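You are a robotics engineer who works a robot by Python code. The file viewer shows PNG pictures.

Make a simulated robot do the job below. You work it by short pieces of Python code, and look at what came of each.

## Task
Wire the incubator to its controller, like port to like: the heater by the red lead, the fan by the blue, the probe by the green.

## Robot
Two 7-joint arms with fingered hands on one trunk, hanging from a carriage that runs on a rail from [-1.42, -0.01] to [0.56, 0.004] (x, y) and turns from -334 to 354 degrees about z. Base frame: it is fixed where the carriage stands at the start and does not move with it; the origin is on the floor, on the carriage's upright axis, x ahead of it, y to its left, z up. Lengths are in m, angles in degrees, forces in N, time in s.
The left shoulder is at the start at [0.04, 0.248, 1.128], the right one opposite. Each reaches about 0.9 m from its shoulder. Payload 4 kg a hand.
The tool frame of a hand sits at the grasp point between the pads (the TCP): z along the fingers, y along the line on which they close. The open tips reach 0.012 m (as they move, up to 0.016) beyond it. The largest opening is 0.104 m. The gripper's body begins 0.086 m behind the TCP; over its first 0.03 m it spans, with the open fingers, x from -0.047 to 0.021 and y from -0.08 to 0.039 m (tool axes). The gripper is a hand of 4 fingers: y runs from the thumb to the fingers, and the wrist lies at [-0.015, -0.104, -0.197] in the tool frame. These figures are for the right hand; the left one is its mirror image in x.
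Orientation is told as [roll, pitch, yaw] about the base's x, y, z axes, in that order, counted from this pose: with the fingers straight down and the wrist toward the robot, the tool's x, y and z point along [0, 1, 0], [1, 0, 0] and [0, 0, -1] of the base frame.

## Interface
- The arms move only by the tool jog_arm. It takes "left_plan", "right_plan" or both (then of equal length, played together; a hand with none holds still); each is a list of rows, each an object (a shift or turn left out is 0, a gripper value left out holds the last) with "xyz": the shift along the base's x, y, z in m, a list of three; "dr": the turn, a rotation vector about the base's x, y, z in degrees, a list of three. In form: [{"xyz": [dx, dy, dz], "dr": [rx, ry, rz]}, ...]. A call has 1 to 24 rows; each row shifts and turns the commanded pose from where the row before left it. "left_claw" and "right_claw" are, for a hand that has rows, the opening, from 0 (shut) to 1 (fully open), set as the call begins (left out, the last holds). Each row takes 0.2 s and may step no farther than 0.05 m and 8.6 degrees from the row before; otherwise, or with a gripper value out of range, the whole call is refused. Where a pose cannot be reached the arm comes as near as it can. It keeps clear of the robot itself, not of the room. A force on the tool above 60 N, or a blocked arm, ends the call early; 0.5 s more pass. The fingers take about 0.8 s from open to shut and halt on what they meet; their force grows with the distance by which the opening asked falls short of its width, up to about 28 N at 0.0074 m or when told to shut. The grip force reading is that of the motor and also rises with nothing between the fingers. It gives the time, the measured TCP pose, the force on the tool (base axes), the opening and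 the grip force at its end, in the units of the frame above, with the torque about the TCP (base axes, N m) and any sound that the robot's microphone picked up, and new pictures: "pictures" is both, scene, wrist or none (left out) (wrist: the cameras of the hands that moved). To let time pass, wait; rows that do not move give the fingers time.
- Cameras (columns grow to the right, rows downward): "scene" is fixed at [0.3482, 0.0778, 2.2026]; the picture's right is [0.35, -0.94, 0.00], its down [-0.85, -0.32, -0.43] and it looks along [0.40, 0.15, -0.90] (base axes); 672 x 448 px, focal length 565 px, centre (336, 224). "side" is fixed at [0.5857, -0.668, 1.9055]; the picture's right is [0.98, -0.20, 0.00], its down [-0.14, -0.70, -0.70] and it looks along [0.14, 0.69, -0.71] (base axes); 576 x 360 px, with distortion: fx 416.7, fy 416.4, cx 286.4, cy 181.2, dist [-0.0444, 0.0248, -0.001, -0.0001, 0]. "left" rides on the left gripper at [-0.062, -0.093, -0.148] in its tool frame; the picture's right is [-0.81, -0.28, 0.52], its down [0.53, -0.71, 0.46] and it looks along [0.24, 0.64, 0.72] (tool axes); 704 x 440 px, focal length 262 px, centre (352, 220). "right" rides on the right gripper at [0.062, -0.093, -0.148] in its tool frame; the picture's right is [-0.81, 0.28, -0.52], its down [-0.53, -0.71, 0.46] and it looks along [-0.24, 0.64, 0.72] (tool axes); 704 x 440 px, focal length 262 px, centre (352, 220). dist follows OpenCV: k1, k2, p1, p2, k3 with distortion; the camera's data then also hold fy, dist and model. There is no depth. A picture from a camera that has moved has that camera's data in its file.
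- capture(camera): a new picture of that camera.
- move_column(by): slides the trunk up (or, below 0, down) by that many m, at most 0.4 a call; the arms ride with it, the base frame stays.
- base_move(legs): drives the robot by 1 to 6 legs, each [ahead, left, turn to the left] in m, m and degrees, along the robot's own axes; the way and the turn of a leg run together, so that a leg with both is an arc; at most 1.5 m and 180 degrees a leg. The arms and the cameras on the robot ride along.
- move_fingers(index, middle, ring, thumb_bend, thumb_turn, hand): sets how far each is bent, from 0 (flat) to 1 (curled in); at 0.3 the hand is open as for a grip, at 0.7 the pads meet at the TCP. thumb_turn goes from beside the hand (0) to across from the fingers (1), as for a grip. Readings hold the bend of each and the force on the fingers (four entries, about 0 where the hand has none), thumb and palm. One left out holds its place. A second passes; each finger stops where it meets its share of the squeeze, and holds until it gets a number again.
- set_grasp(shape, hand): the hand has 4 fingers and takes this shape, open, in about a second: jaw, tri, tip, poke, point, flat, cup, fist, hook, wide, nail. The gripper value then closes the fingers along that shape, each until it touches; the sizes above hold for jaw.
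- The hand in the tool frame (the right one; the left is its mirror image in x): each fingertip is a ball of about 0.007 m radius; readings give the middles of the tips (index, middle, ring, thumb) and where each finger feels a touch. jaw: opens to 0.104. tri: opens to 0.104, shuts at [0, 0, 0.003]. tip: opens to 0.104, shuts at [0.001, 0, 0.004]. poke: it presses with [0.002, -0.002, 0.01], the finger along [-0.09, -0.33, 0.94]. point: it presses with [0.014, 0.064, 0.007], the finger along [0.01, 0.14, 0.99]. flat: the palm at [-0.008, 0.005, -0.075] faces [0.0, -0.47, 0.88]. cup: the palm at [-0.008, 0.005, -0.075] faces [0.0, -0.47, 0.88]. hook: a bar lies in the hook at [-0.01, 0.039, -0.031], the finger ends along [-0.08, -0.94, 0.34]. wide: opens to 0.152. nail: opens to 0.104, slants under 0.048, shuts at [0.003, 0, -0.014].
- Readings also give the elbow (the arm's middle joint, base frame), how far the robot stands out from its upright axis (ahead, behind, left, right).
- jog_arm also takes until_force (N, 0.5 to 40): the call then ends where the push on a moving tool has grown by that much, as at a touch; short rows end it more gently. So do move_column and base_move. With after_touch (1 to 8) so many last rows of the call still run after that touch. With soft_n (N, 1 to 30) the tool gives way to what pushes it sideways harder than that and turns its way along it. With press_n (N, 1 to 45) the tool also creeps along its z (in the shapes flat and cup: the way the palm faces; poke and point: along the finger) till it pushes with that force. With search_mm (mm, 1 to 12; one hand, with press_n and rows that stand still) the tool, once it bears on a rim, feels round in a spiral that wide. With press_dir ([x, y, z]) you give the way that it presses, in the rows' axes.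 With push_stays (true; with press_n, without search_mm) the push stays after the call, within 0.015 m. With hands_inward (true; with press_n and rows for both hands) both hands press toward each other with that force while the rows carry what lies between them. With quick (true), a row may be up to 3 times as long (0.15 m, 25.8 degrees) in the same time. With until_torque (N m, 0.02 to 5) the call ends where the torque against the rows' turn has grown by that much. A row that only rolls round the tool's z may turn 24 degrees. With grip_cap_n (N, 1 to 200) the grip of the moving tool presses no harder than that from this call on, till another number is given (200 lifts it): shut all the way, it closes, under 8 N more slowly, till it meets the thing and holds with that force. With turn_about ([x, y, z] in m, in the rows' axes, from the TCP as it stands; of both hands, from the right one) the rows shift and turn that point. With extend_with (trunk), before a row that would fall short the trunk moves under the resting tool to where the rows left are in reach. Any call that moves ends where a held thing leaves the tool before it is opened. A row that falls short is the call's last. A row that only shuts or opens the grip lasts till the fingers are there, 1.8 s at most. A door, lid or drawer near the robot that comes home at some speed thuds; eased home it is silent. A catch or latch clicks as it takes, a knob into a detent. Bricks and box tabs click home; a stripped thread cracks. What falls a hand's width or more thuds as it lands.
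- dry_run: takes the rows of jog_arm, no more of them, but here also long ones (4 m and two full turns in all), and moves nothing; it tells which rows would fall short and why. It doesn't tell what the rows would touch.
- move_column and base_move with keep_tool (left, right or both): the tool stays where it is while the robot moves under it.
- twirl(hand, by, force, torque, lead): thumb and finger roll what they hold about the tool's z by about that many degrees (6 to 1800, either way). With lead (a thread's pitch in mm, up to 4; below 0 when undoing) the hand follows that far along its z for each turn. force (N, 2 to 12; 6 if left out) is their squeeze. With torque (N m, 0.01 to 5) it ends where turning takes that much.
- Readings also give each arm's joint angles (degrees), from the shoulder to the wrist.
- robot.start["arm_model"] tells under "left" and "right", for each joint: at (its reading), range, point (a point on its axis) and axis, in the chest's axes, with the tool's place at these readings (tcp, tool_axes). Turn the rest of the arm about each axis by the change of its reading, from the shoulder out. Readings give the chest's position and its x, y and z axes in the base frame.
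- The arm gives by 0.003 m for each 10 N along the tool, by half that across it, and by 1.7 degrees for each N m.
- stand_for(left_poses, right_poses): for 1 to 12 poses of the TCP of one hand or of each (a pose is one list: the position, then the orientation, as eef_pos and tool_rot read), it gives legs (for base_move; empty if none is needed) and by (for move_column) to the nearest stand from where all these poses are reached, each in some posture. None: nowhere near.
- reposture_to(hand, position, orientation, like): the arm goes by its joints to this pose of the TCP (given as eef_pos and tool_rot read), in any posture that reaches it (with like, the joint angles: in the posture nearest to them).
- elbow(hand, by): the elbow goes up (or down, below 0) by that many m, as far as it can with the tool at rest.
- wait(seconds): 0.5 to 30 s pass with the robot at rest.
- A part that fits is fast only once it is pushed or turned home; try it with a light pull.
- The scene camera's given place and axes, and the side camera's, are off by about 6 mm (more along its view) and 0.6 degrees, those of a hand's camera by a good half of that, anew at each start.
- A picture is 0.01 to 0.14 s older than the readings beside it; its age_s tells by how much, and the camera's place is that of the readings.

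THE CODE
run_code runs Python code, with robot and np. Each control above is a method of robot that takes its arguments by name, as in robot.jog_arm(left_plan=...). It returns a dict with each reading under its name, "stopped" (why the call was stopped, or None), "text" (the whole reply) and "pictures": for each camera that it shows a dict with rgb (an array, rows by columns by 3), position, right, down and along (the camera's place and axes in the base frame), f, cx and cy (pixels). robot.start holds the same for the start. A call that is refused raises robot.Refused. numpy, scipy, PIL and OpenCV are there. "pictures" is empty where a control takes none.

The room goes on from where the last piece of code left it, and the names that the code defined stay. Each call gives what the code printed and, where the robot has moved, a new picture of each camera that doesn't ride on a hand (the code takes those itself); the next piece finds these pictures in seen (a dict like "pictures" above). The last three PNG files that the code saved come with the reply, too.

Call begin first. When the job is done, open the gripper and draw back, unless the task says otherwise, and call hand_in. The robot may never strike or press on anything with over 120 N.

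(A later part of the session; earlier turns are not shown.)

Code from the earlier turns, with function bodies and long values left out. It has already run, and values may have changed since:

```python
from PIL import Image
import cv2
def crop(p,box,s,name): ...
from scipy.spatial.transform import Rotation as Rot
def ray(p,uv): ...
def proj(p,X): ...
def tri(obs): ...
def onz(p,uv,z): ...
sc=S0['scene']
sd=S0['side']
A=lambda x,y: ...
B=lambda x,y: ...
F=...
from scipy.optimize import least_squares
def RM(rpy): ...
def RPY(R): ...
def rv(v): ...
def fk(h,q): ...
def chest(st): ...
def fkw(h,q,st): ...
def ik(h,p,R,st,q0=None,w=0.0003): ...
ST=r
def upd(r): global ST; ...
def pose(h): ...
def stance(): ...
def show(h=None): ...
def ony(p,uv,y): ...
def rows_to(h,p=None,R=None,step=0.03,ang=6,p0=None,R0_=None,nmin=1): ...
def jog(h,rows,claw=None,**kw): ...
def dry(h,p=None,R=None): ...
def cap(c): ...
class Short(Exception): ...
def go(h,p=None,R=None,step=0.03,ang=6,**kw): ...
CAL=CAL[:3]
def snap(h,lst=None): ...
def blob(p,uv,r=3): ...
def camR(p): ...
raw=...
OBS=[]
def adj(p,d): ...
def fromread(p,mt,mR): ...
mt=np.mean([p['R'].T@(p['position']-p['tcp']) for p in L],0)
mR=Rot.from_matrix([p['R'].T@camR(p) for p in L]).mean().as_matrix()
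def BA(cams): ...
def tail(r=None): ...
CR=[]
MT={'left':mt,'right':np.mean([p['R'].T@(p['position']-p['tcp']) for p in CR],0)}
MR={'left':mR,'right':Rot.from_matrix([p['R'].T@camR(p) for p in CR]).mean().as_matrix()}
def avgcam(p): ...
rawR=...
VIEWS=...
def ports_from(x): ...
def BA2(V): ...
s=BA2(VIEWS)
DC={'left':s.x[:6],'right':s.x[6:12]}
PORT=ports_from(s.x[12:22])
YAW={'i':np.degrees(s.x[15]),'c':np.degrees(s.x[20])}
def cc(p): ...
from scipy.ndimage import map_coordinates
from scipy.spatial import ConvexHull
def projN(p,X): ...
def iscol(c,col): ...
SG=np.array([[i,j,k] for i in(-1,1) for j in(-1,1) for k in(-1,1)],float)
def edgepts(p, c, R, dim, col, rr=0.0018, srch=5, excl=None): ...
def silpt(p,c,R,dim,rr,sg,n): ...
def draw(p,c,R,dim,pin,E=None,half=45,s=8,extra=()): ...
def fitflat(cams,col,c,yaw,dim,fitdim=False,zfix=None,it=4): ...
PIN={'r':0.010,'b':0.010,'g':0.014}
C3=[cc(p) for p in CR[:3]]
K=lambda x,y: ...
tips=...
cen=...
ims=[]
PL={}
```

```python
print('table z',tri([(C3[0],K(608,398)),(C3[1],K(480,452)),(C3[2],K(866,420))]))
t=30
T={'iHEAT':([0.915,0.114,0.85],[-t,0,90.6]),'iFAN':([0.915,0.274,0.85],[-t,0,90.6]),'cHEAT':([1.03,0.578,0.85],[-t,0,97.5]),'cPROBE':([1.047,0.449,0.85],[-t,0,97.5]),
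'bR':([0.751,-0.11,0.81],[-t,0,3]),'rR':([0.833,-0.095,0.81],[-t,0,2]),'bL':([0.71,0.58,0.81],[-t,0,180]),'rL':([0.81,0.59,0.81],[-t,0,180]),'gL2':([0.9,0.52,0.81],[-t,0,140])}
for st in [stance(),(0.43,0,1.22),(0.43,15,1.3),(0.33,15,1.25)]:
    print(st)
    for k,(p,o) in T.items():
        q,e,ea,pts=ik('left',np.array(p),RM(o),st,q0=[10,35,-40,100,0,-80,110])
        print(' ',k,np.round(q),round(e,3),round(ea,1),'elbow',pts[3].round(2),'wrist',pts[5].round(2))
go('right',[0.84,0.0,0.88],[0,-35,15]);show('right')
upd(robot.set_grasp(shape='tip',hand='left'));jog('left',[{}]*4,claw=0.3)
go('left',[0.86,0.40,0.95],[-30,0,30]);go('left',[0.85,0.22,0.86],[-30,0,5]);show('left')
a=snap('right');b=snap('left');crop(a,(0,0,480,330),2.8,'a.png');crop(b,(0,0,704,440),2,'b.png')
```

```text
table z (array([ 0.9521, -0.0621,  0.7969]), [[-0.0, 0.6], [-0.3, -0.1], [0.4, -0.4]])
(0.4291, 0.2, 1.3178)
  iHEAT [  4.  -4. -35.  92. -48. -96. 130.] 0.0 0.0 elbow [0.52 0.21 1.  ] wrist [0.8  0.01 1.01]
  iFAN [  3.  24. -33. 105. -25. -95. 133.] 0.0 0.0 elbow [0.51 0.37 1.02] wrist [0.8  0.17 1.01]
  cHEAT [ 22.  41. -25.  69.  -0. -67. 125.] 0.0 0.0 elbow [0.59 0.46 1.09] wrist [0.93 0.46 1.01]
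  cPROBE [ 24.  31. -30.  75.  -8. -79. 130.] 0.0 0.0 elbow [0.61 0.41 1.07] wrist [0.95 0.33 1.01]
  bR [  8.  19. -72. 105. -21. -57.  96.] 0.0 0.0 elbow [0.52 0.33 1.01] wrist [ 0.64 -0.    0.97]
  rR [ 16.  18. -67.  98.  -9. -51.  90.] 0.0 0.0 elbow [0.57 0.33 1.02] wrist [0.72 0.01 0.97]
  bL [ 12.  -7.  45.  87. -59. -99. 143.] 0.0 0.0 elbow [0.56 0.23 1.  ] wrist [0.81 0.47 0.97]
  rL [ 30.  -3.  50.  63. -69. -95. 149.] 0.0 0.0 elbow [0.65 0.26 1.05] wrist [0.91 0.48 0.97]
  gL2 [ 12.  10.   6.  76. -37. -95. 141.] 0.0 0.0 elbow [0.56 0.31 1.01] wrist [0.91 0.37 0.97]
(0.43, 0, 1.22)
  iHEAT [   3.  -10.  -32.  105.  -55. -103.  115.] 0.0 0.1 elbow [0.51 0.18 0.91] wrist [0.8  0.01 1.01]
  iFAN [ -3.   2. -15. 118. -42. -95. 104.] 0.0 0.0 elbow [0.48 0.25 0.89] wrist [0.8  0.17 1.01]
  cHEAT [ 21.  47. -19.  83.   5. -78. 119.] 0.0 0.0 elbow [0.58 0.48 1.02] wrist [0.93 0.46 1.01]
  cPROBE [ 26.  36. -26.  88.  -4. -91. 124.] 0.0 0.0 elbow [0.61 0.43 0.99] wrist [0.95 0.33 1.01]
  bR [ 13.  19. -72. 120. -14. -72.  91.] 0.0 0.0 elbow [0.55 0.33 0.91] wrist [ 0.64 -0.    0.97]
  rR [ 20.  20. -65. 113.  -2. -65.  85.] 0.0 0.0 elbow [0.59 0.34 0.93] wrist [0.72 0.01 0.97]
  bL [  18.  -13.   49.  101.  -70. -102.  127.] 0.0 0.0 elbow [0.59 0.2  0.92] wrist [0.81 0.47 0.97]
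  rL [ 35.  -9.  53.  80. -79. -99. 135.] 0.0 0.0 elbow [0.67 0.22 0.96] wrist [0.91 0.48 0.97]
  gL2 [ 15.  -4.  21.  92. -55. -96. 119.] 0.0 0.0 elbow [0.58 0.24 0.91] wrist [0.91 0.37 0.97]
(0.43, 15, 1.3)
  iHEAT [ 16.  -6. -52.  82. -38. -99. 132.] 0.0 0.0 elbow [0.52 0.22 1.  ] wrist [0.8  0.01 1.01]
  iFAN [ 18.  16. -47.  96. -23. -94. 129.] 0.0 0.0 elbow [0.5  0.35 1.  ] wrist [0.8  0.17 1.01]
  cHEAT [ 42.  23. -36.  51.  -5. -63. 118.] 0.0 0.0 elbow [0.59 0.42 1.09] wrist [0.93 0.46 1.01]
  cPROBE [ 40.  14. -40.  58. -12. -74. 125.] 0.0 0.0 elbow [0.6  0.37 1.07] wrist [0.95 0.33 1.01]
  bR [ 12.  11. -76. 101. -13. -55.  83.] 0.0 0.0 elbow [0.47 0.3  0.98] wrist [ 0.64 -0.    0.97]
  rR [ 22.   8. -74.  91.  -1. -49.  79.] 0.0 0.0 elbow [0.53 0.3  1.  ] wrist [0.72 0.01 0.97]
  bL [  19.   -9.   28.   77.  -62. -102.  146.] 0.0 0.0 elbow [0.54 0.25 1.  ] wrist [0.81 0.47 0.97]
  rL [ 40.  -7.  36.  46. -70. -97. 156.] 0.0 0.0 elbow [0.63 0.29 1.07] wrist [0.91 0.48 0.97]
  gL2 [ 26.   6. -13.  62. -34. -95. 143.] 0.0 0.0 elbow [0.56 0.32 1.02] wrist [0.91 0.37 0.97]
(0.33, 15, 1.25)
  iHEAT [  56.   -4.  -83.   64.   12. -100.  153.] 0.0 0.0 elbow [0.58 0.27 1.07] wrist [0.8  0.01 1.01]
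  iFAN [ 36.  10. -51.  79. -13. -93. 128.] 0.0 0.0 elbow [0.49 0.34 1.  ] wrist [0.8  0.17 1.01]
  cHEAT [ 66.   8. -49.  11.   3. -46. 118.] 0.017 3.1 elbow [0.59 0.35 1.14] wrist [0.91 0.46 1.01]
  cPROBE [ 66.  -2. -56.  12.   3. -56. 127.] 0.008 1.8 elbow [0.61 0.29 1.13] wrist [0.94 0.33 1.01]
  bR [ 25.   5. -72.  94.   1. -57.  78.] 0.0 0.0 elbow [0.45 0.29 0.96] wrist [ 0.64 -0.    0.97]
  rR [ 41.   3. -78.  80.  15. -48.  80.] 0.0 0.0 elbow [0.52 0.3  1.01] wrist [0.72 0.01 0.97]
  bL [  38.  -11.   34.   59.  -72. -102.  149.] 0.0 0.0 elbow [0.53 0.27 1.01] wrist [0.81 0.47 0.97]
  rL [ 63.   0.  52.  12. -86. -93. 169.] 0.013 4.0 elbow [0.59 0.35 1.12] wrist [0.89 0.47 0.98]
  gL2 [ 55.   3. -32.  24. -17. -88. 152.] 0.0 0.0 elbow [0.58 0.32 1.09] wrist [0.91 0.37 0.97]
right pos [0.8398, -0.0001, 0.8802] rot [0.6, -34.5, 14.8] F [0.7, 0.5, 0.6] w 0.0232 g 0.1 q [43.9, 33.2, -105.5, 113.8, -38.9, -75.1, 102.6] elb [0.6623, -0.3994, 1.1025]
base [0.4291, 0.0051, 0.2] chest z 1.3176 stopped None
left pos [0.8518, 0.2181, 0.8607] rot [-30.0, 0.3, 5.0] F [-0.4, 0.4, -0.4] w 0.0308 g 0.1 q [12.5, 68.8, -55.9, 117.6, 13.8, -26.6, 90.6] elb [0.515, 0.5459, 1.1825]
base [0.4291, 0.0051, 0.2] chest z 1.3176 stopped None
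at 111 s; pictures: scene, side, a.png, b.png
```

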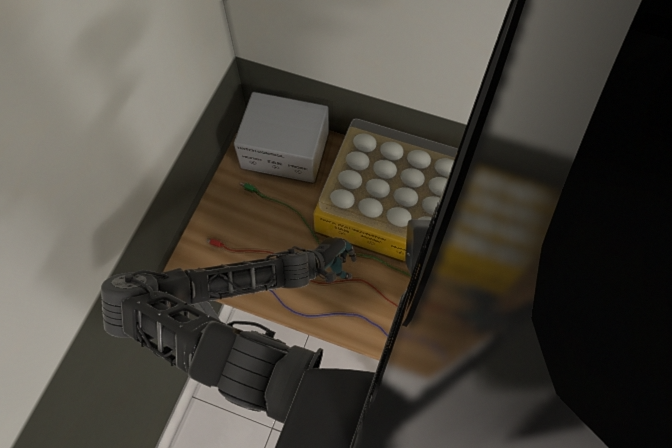

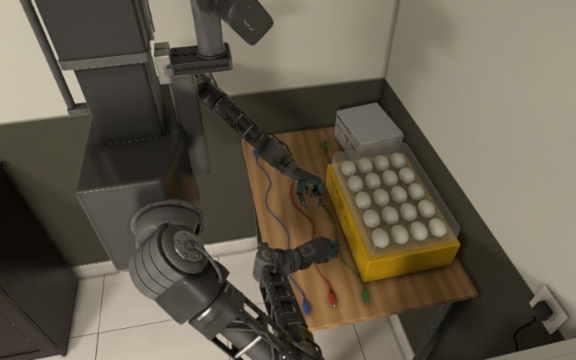

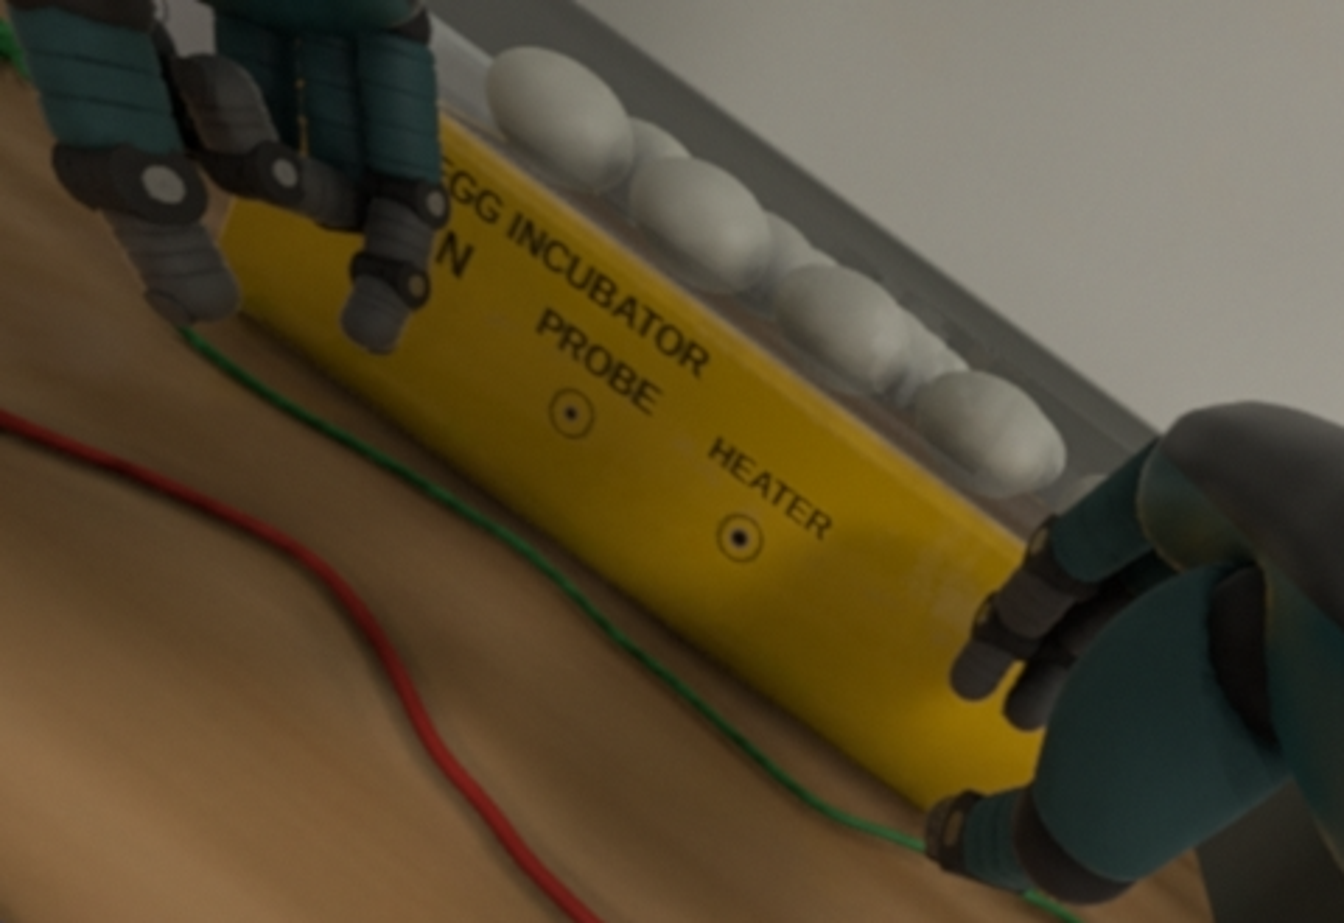

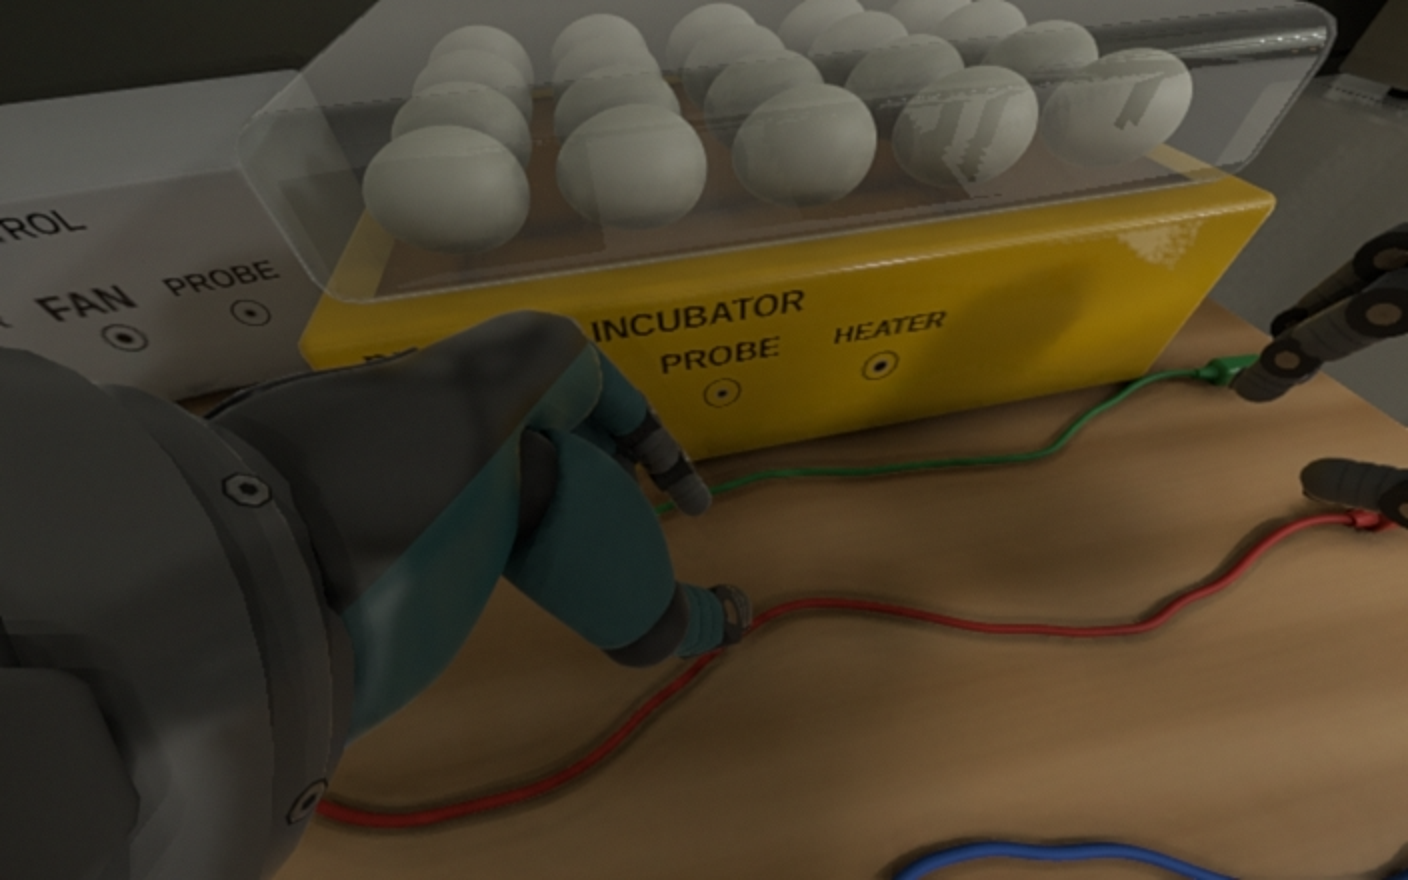

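```python
KN={**PORT,'bR':np.array([0.7511,-0.1154,0.8065]),'rR':np.array([0.8325,-0.1015,0.8065]),'gR':np.array([0.9298,-0.1134,0.806])}
def fixcam(cam):
    ob=[(KN[k],uv) for k in KN for p,uv in F[k] if p is cam]
    s=least_squares(lambda d:np.r_[np.concatenate([(proj(adj(cam,d),X)-uv)/0.5 for X,uv in ob]),d[:3]/0.008,d[3:]/0.01],np.zeros(6),x_scale=0.001)
    print(s.x,np.abs(s.fun[:-6]).max());return s.x
DSC=fixcam(sc);DSD=fixcam(sd)
ZT=0.7995
def topmap(p,z=0.803,x0=0.62,x1=1.16,y0=-0.22,y1=0.74,s=1400):
    ys=y1-np.arange(int((y1-y0)*s))/s;xs=x1-np.arange(int((x1-x0)*s))/s
    Y,X=np.meshgrid(ys,xs);c=(np.dstack([X,Y,np.full_like(X,z)])-p['position'])@camR(p)
    x,y=c[...,0]/c[...,2],c[...,1]/c[...,2]
    if 'dist' in p:
        k1,k2,p1,p2,k3=p['dist'];r2=x*x+y*y;q=1+k1*r2+k2*r2*r2
        x,y=x*q+2*p1*x*y+p2*(r2+2*x*x),y*q+p1*(r2+2*y*y)+2*p2*x*y
    u=np.where(c[...,2]>0.02,p['cx']+p['f']*x,-9);v=p['cy']+p.get('fy',p['f'])*y
    im=cv2.remap(p['rgb'],u.astype('f4'),v.astype('f4'),cv2.INTER_CUBIC)
    for gx in np.arange(np.ceil(x0*10)/10,x1,0.1):
        for gy in np.arange(np.ceil(y0*10)/10,y1,0.1):
            cv2.drawMarker(im,(int((y1-gy)*s),int((x1-gx)*s)),(255,255,255),cv2.MARKER_CROSS,8,1)
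        cv2.putText(im,f'{gx:.1f}',(2,int((x1-gx)*s)),0,0.5,(255,255,0))
    for gy in np.arange(np.ceil(y0*10)/10,y1,0.1): cv2.putText(im,f'{gy:.1f}',(int((y1-gy)*s)-10,14),0,0.5,(255,255,0))
    return im
Image.fromarray(topmap(adj(sc,DSC))).save('a.png')
for k in('bL','rL','gL'): print(k,onz(adj(sc,DSC),F[k][0][1],0.806),onz(adj(sd,DSD),F[k][1][1],0.806))
c,yw,dm,im=fitflat([cc(CAL[i]) for i in (11,12,13,14)],'g',[0.993,0.578,0.806],82,[0.029,0.012,0.012],True);print(c,yw,dm);PL['gL']=(c,yw)
Image.fromarray(np.hstack(im)).save('b.png')
```

```text
[ 0.0027 -0.0013  0.0045  0.002   0.0032 -0.0003] 0.8641848451703709
[-0.0016  0.0016 -0.0061  0.0038 -0.0029 -0.0016] 2.0451006188276324
bL [0.7084 0.5738 0.806 ] [0.7055 0.5726 0.806 ]
rL [0.8077 0.5871 0.806 ] [0.8045 0.5869 0.806 ]
gL [0.9955 0.5735 0.806 ] [0.9952 0.5742 0.806 ]
[0.9965 0.5732 0.8061] 83.95147327667598 [0.0298 0.0133 0.013 ]
at 111 s; pictures: a.png, b.png
```

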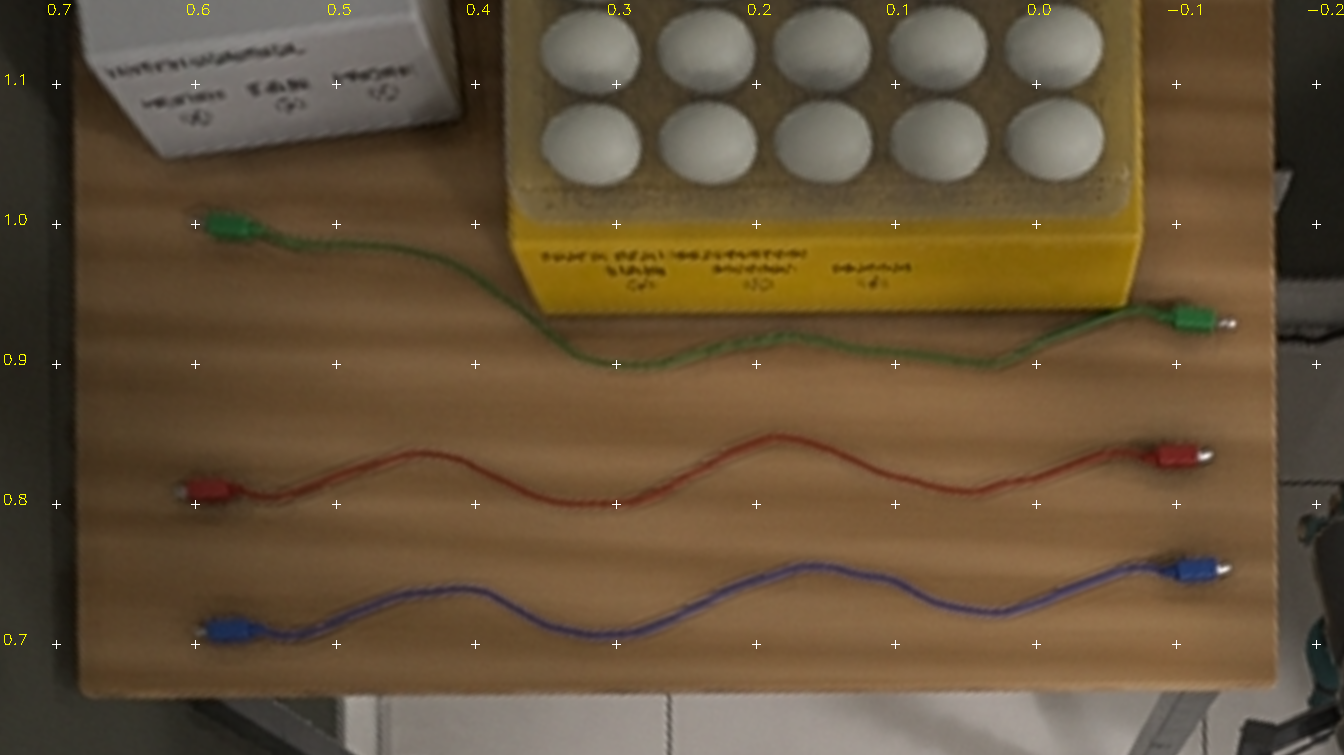

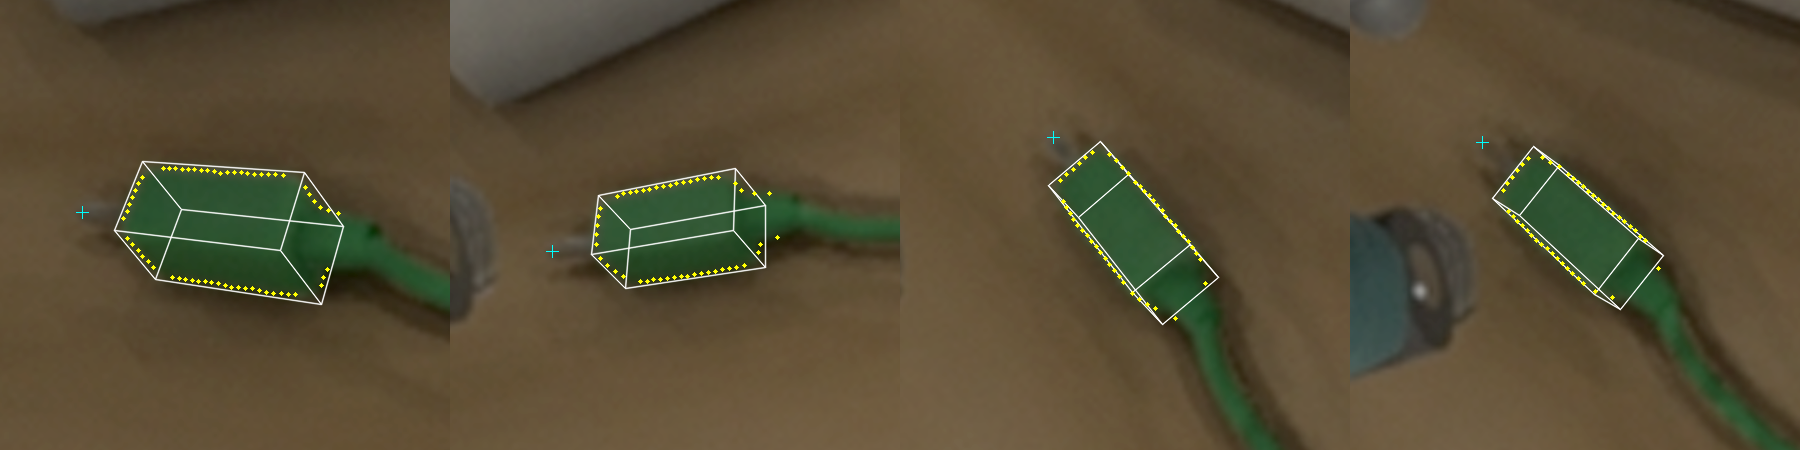

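```python
def RP(psi,t=30,rho=0): return RM([-t,rho,psi+90])
def tips(h='left'):
    p,R=pose(h);return p+np.array(ST[h+'_fingertips'])@R.T
def touchy(h='left'): print({k:v for k,v in ST.items() if k.startswith(h) and any(w in k for w in('force','touch','torque','fingertips','width'))})
go('right',[0.82,-0.10,0.92],[0,-20,10])
go('left',[0.86,0.38,0.90],RP(-50));go('left',[0.92,0.52,0.88],RP(10));go('left',[0.92,0.52,0.83],RP(10));show('left')
r=jog('left',[{'xyz':[0,0,-0.002]}]*16,until_force=2);show('left');tail();touchy();print(tips())
upd(robot.wait(seconds=0.5));touchy();print(tips())
a=cap('left');crop(a,(200,100,600,400),3,'a.png')
go('left',[0.92,0.52,0.87],RP(10))
```

```text
left pos [0.9207, 0.5196, 0.8282] rot [-30.0, 0.0, 100.1] F [0.2, -0.2, -0.3] w 0.0308 g 0.0 q [9.0, 56.4, -37.3, 94.1, 4.9, -77.4, 148.9] elb [0.5213, 0.5097, 1.1314]
base [0.4291, 0.0051, 0.2] chest z 1.316 stopped None
left pos [0.9206, 0.5192, 0.8129] rot [-30.0, 0.0, 100.1] F [0.7, -1.3, 0.6] w 0.0308 g 0.1 q [9.0, 54.5, -37.8, 91.2, 3.3, -75.7, 149.2] elb [0.5245, 0.5009, 1.1183]
base [0.4291, 0.0051, 0.2] chest z 1.316 stopped stopped in row 10 (left hand): the force on the tool changed by as much as was asked; the commanded pose now lies on the row's line, as far along as the tool got
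left joints allow a turn about the tool's z of: [120.0, -190.0]
stopped in row 10 (left hand): the force on the tool changed by as much as was asked; the commanded pose now lies on the row's line, as far along as the tool got
{'left_force': [0.7, -1.3, 0.6], 'left_torque': [0.06, 0.01, 0.0], 'left_grip_width': 0.0308, 'left_grasp_force': 0.1, 'left_finger forces': [0.7, 0.0, 0.1, 0.0, 0.0, 0.1], 'left_fingertips': [[-0.0001, 0.0231, 0.0031], [0.0089, -0.0043, -0.047], [0.0249, -0.0068, -0.055], [-0.0001, -0.0239, 0.0028]], 'left_touch': [[0.0051, 0.0241, 0.0117], None, None, None]}
[[0.9182 0.5422 0.8103]
 [0.8906 0.5095 0.8492]
 [0.8735 0.5039 0.8481]
 [0.9263 0.4959 0.8105]]
{'left_force': [0.0, -0.1, 0.5], 'left_mean force': [-0.42, 0.14, 0.51], 'left_torque': [0.01, -0.01, 0.01], 'left_grip_width': 0.0343, 'left_grasp_force': 0.1, 'left_finger forces': [0.1, 0.0, 0.0, 0.0, 0.3, 0.1], 'left_fingertips': [[0.0001, 0.022, 0.0033], [0.0089, -0.0043, -0.047], [0.0249, -0.0068, -0.055], [-0.0001, -0.0239, 0.0028]]}
[[0.9182 0.5411 0.8098]
 [0.8905 0.5095 0.849 ]
 [0.8734 0.5039 0.8479]
 [0.9262 0.4959 0.8103]]
at 121 s; pictures: scene, side, a.png
```

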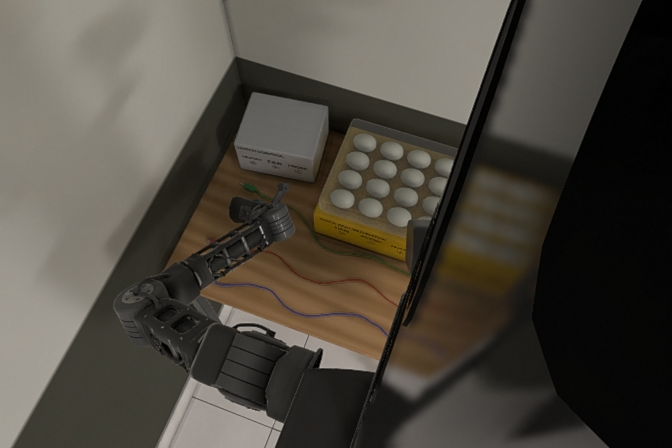

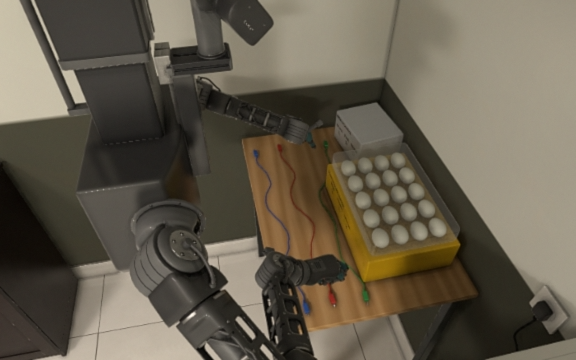

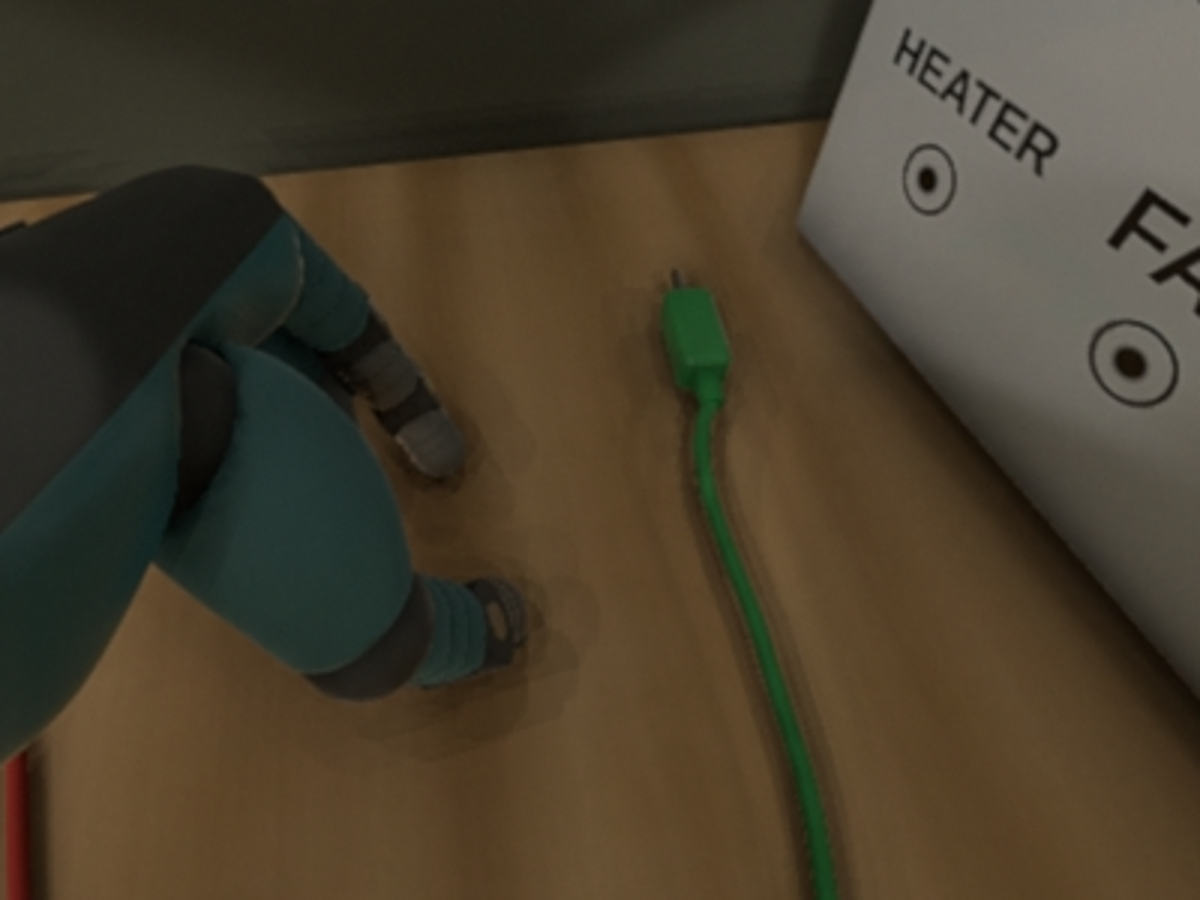

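```python
ZT=0.800
go('left',[0.93,0.53,0.92],RM([0,0,50]));go('left',[0.96,0.56,0.92],RM([0,0,-2]))
jog('left',[{}]*3,claw=0.26)
go('left',[0.9965,0.5725,0.88],RM([0,0,-2]),until_force=4);show('left')
go('left',[0.9965,0.5725,0.835],RM([0,0,-2]),until_force=3);show('left');touchy()
a=snap('left');crop(a,(200,100,600,400),3,'a.png')
s_=cap('side');crop(s_,(270,80,390,200),7,'b.png')
```

```text
left pos [0.9959, 0.5717, 0.8791] rot [-0.1, -0.1, -1.9] F [-0.7, -0.1, -0.7] w 0.0267 g 0.0 q [28.0, 64.9, -41.1, 68.5, 79.2, -36.0, -10.3] elb [0.5631, 0.538, 1.1903]
base [0.4291, 0.0051, 0.2] chest z 1.3159 stopped None
left pos [0.9965, 0.5707, 0.8355] rot [0.4, 0.1, -1.9] F [0.7, -0.5, -0.2] w 0.0267 g 0.0 q [27.7, 59.4, -41.4, 61.3, 79.6, -33.2, -15.6] elb [0.5704, 0.5205, 1.1653]
base [0.4291, 0.0051, 0.2] chest z 1.3159 stopped None
{'left_force': [0.7, -0.5, -0.2], 'left_torque': [-0.01, 0.01, -0.03], 'left_grip_width': 0.0267, 'left_grasp_force': 0.0, 'left_finger forces': [0.0, 0.0, 0.0, 0.0, 0.0, 0.0], 'left_fingertips': [[-0.0001, 0.0199, 0.0039], [0.0089, -0.0043, -0.047], [0.0249, -0.0068, -0.055], [0.0001, -0.0213, 0.0029]]}
at 132 s; pictures: scene, side, a.png, b.png
```

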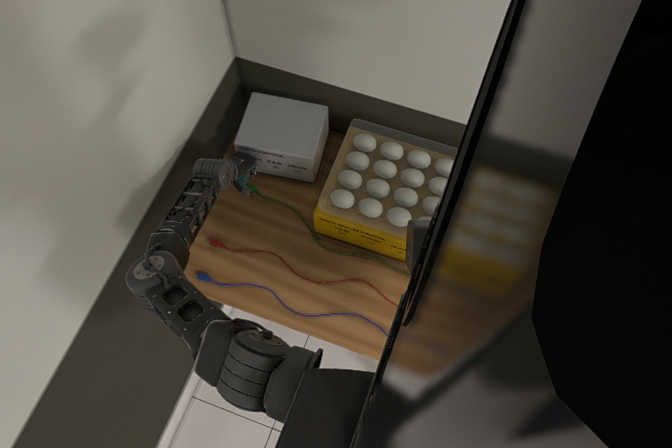

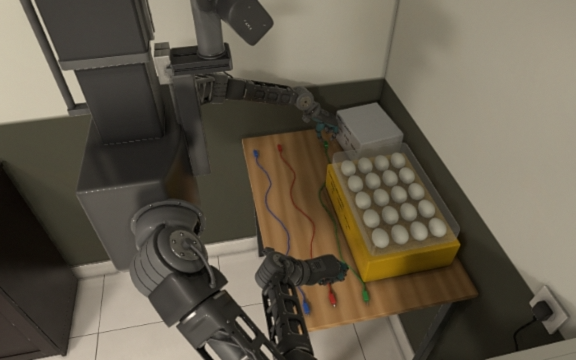

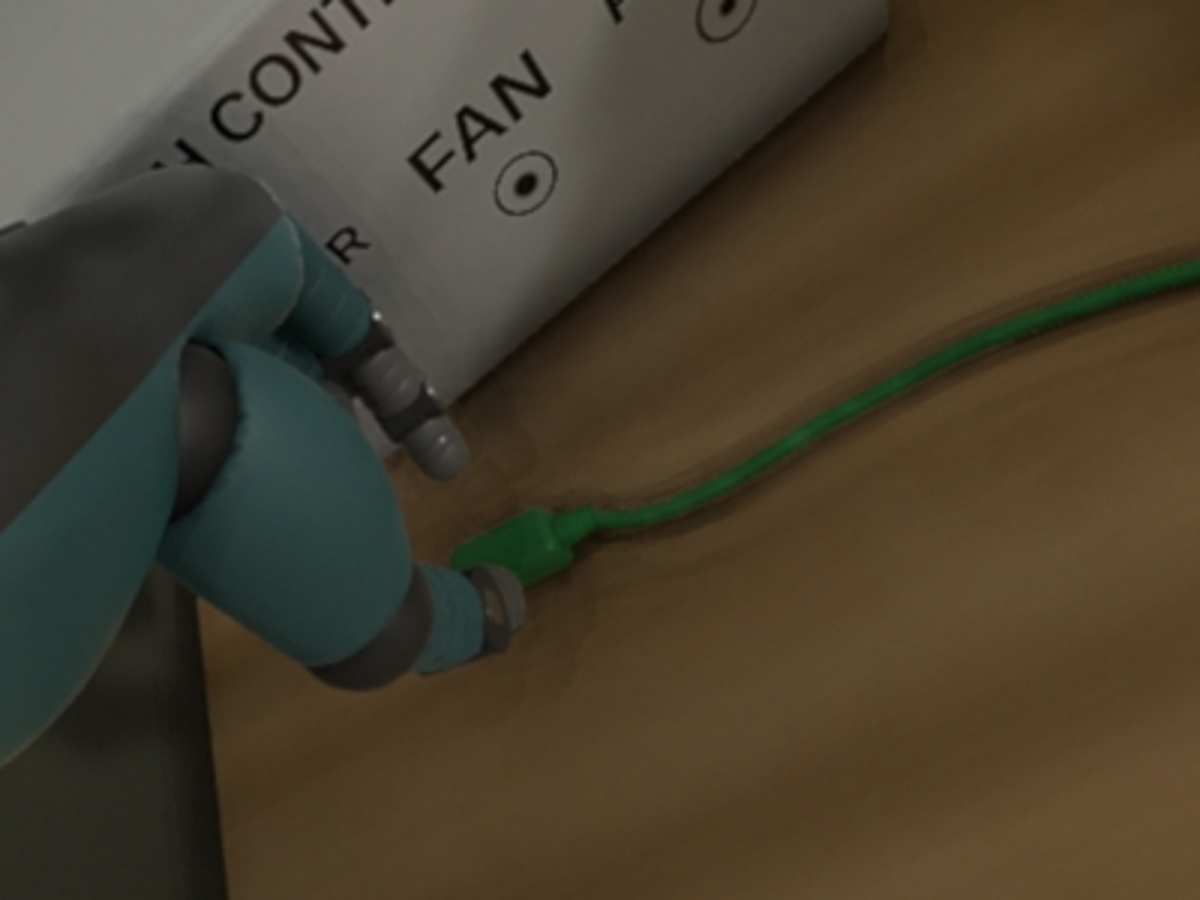

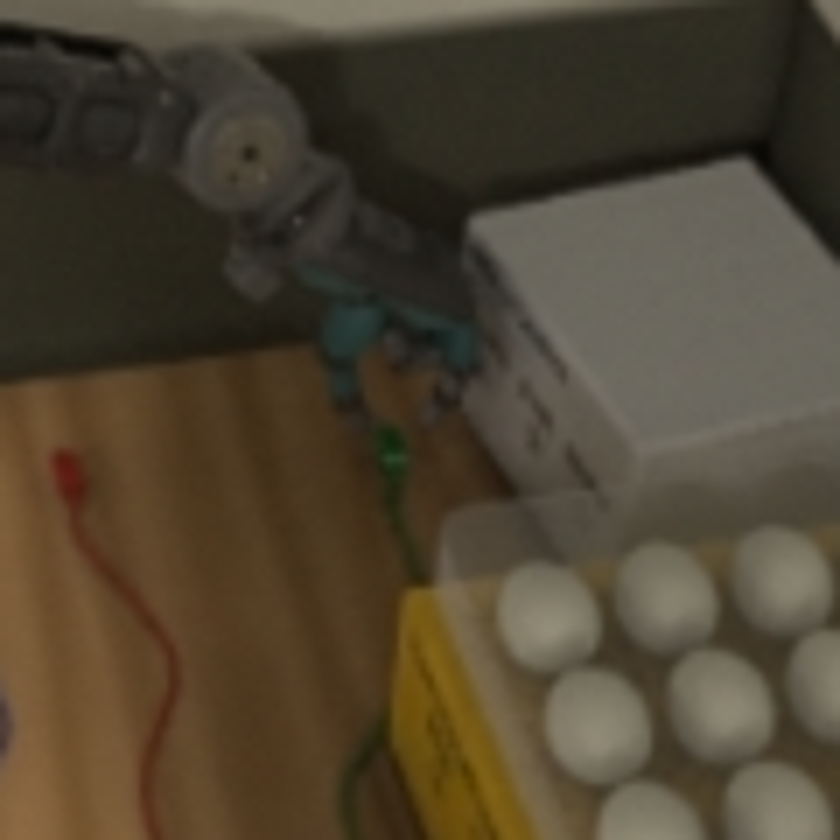

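```python
r=jog('left',[{'xyz':[0,0.0001,-0.002]}]*14,until_force=2.5);show('left');touchy()
r=jog('left',[{}]*6,claw=0,grip_cap_n=12);show('left');touchy();tail()
a=cap('left')
r=jog('left',[{'xyz':[-0.001,0,0.005]}]*3+[{}]*2);show('left');touchy();tail()
b=cap('left')
Image.fromarray(np.hstack([cv2.resize(q['rgb'][200:340,300:440],(700,700),interpolation=cv2.INTER_CUBIC) for q in(a,b)])).save('a.png')
```

```text
left pos [0.9963, 0.5743, 0.8127] rot [0.4, 0.1, -1.9] F [-0.5, -0.3, 0.4] w 0.0267 g 0.0 q [28.8, 56.8, -43.0, 56.3, 82.7, -31.4, -20.5] elb [0.5796, 0.5125, 1.1537]
base [0.4291, 0.0051, 0.2] chest z 1.3159 stopped stopped in row 13 (left hand): the force on the tool changed by as much as was asked; the commanded pose now lies on the row's line, as far along as the tool got
{'left_force': [-0.5, -0.3, 0.4], 'left_torque': [0.01, -0.03, -0.02], 'left_grip_width': 0.0267, 'left_grasp_force': 0.0, 'left_finger forces': [0.7, 0.1, 0.0, 0.1, 0.0, 0.0], 'left_fingertips': [[-0.0001, 0.0199, 0.0039], [0.0089, -0.0043, -0.047], [0.0249, -0.0068, -0.055], [0.0001, -0.0213, 0.0029]], 'left_touch': [[-0.0027, 0.0223, 0.0123], None, None, None]}
left pos [0.9961, 0.5739, 0.8126] rot [0.4, 0.1, -1.9] F [0.11, -0.2, 1.25] w 0.0096 g 11.6 q [28.7, 56.9, -43.0, 56.4, 82.7, -31.3, -20.4] elb [0.5796, 0.5125, 1.1537]
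base [0.4291, 0.0051, 0.2] chest z 1.3159 stopped None
{'left_force': [-0.2, 0.3, 1.6], 'left_mean force': [0.11, -0.2, 1.25], 'left_torque': [0.02, -0.01, 0.0], 'left_grip_width': 0.0096, 'left_grasp_force': 11.6, 'left_finger forces': [12.7, 0.0, 0.0, 0.0, 11.2, 0.1], 'left_fingertips': [[-0.0013, 0.0084, 0.0034], [0.009, -0.0033, -0.057], [0.0248, -0.0048, -0.0655], [0.0, -0.0144, 0.0016]], 'left_touch': [[-0.0004, 0.0057, 0.0049], None, None, [-0.0008, -0.009, 0.0016]]}
left joints allow a turn about the tool's z of: [30.0, 0.0]
left pos [0.9927, 0.5752, 0.8279] rot [0.4, 0.1, -1.9] F [-0.42, -0.02, -0.59] w 0.0095 g 12.1 q [27.9, 59.5, -42.9, 60.4, 81.4, -32.0, -16.9] elb [0.5716, 0.5204, 1.1657]
base [0.4291, 0.0051, 0.2] chest z 1.3159 stopped None
{'left_force': [-0.1, 0.1, 0.3], 'left_mean force': [-0.42, -0.02, -0.59], 'left_torque': [0.02, -0.03, 0.02], 'left_grip_width': 0.0095, 'left_grasp_force': 12.1, 'left_finger forces': [11.0, 0.1, 0.0, 0.0, 10.9, 0.1], 'left_fingertips': [[-0.0013, 0.0084, 0.0034], [0.0095, -0.0018, -0.0584], [0.0248, -0.0048, -0.0655], [0.0, -0.0144, 0.0016]], 'left_touch': [[-0.0011, 0.0055, 0.0035], None, None, [-0.0011, -0.0092, 0.0022]]}
left joints allow a turn about the tool's z of: [40.0, 0.0]
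at 139 s; pictures: scene, side, a.png
```

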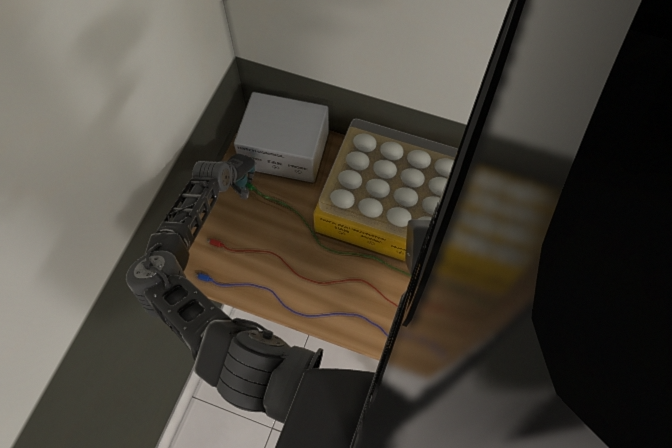

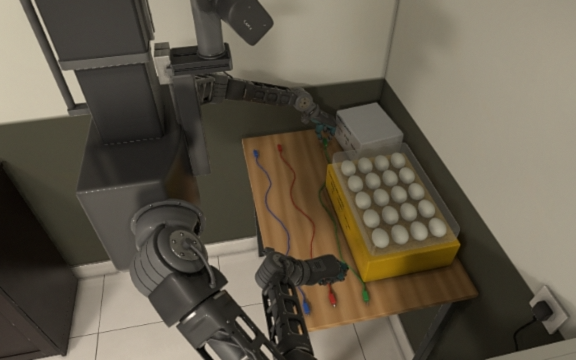

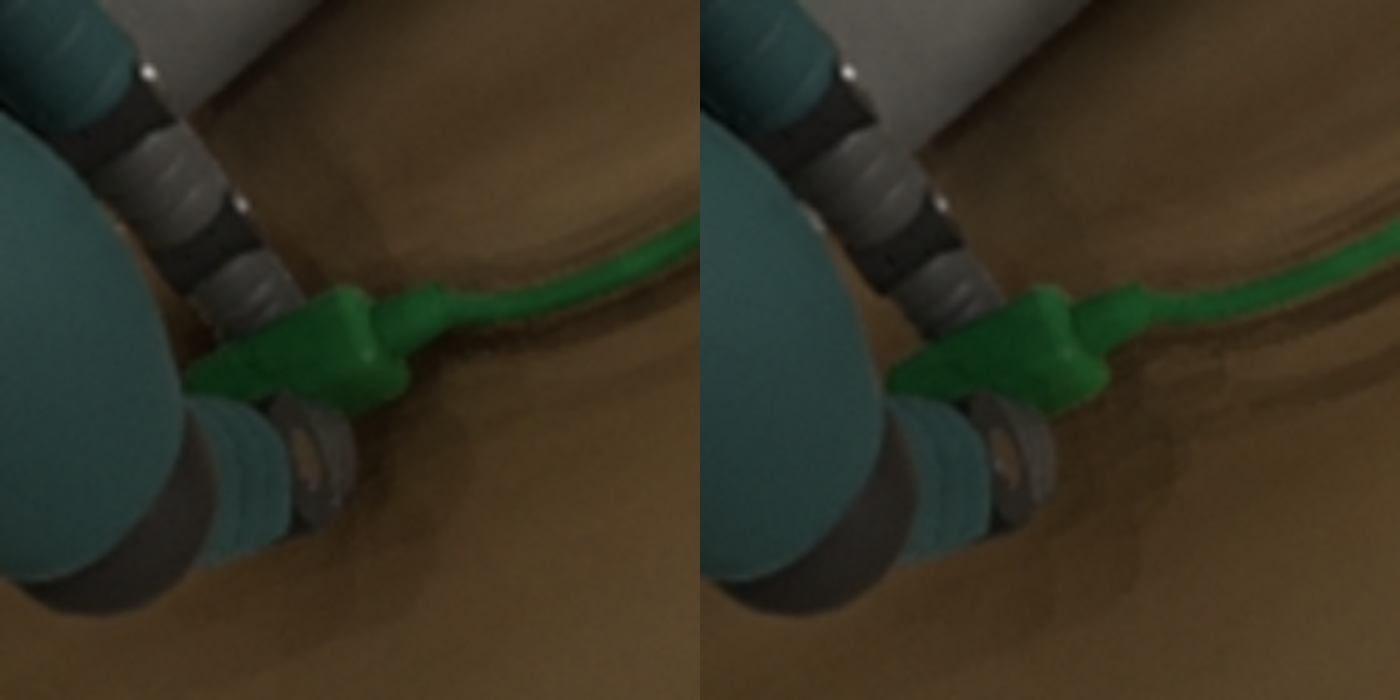

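```python
go('left',[0.925,0.57,0.828],RM([0,0,-10]),step=0.015)
print(dry('left',[0.92,0.565,0.825],RM([0,0,-45])))
go('left',[0.92,0.565,0.825],RM([0,0,-45]),step=0.015,ang=4);show('left');touchy()
r=jog('left',[{'xyz':[0,0,-0.002]}]*9,until_force=2.5);show('left');touchy()
jog('left',[{}]*5,claw=0.26)
jog('left',[{'xyz':[0,0,0.01]}]*6);show('left')
a=snap('left');crop(a,(200,100,600,400),3,'a.png')
```

```text
every row is in reach
left fingertips at the last pose, as now bent (base frame): [[0.927, 0.557, 0.821], [0.925, 0.572, 0.883], [0.934, 0.586, 0.89], [0.91, 0.575, 0.823]]
left pos [0.919, 0.5659, 0.8232] rot [0.0, 0.5, -45.1] F [-0.1, 0.5, -0.3] w 0.0095 g 12.0 q [21.2, 59.2, -30.7, 54.3, 108.4, -57.3, -81.4] elb [0.5565, 0.5222, 1.1583]
base [0.4291, 0.0051, 0.2] chest z 1.3159 stopped None
{'left_force': [-0.1, 0.5, -0.3], 'left_torque': [0.02, 0.02, -0.01], 'left_grip_width': 0.0095, 'left_grasp_force': 12.0, 'left_finger forces': [10.9, 0.0, 0.0, 0.0, 10.9, 0.1], 'left_fingertips': [[-0.0011, 0.0108, 0.0043], [0.0095, -0.0018, -0.0584], [0.0248, -0.0048, -0.0655], [0.0, -0.0144, 0.0016]], 'left_touch': [[-0.0013, 0.0049, 0.0041], None, None, [-0.0011, -0.0086, 0.0017]]}
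left pos [0.9213, 0.5647, 0.812] rot [0.0, 0.4, -44.9] F [-0.2, -0.9, 0.8] w 0.0095 g 11.9 q [22.0, 57.3, -30.8, 51.6, 107.9, -57.5, -83.1] elb [0.5661, 0.5149, 1.1513]
base [0.4291, 0.0051, 0.2] chest z 1.3159 stopped stopped in row 8 (left hand): the force on the tool changed by as much as was asked; the commanded pose now lies on the row's line, as far along as the tool got
{'left_force': [-0.2, -0.9, 0.8], 'left_torque': [-0.02, -0.01, -0.01], 'left_grip_width': 0.0095, 'left_grasp_force': 11.9, 'left_finger forces': [11.7, 0.0, 0.1, 0.0, 11.1, 0.0], 'left_fingertips': [[-0.0016, 0.0088, 0.0039], [0.0095, -0.0018, -0.0584], [0.0248, -0.0048, -0.0655], [0.0, -0.0144, 0.0016]], 'left_touch': [[-0.0015, 0.0057, 0.0042], None, None, [-0.0001, -0.0093, 0.0021]]}
left pos [0.9203, 0.5648, 0.8744] rot [0.0, 0.4, -44.9] F [0.0, 1.0, -0.3] w 0.0289 g 0.0 q [18.3, 65.4, -28.2, 63.5, 109.0, -58.0, -74.8] elb [0.5394, 0.5411, 1.182]
base [0.4291, 0.0051, 0.2] chest z 1.3159 stopped None
at 149 s; pictures: scene, side, a.png
```

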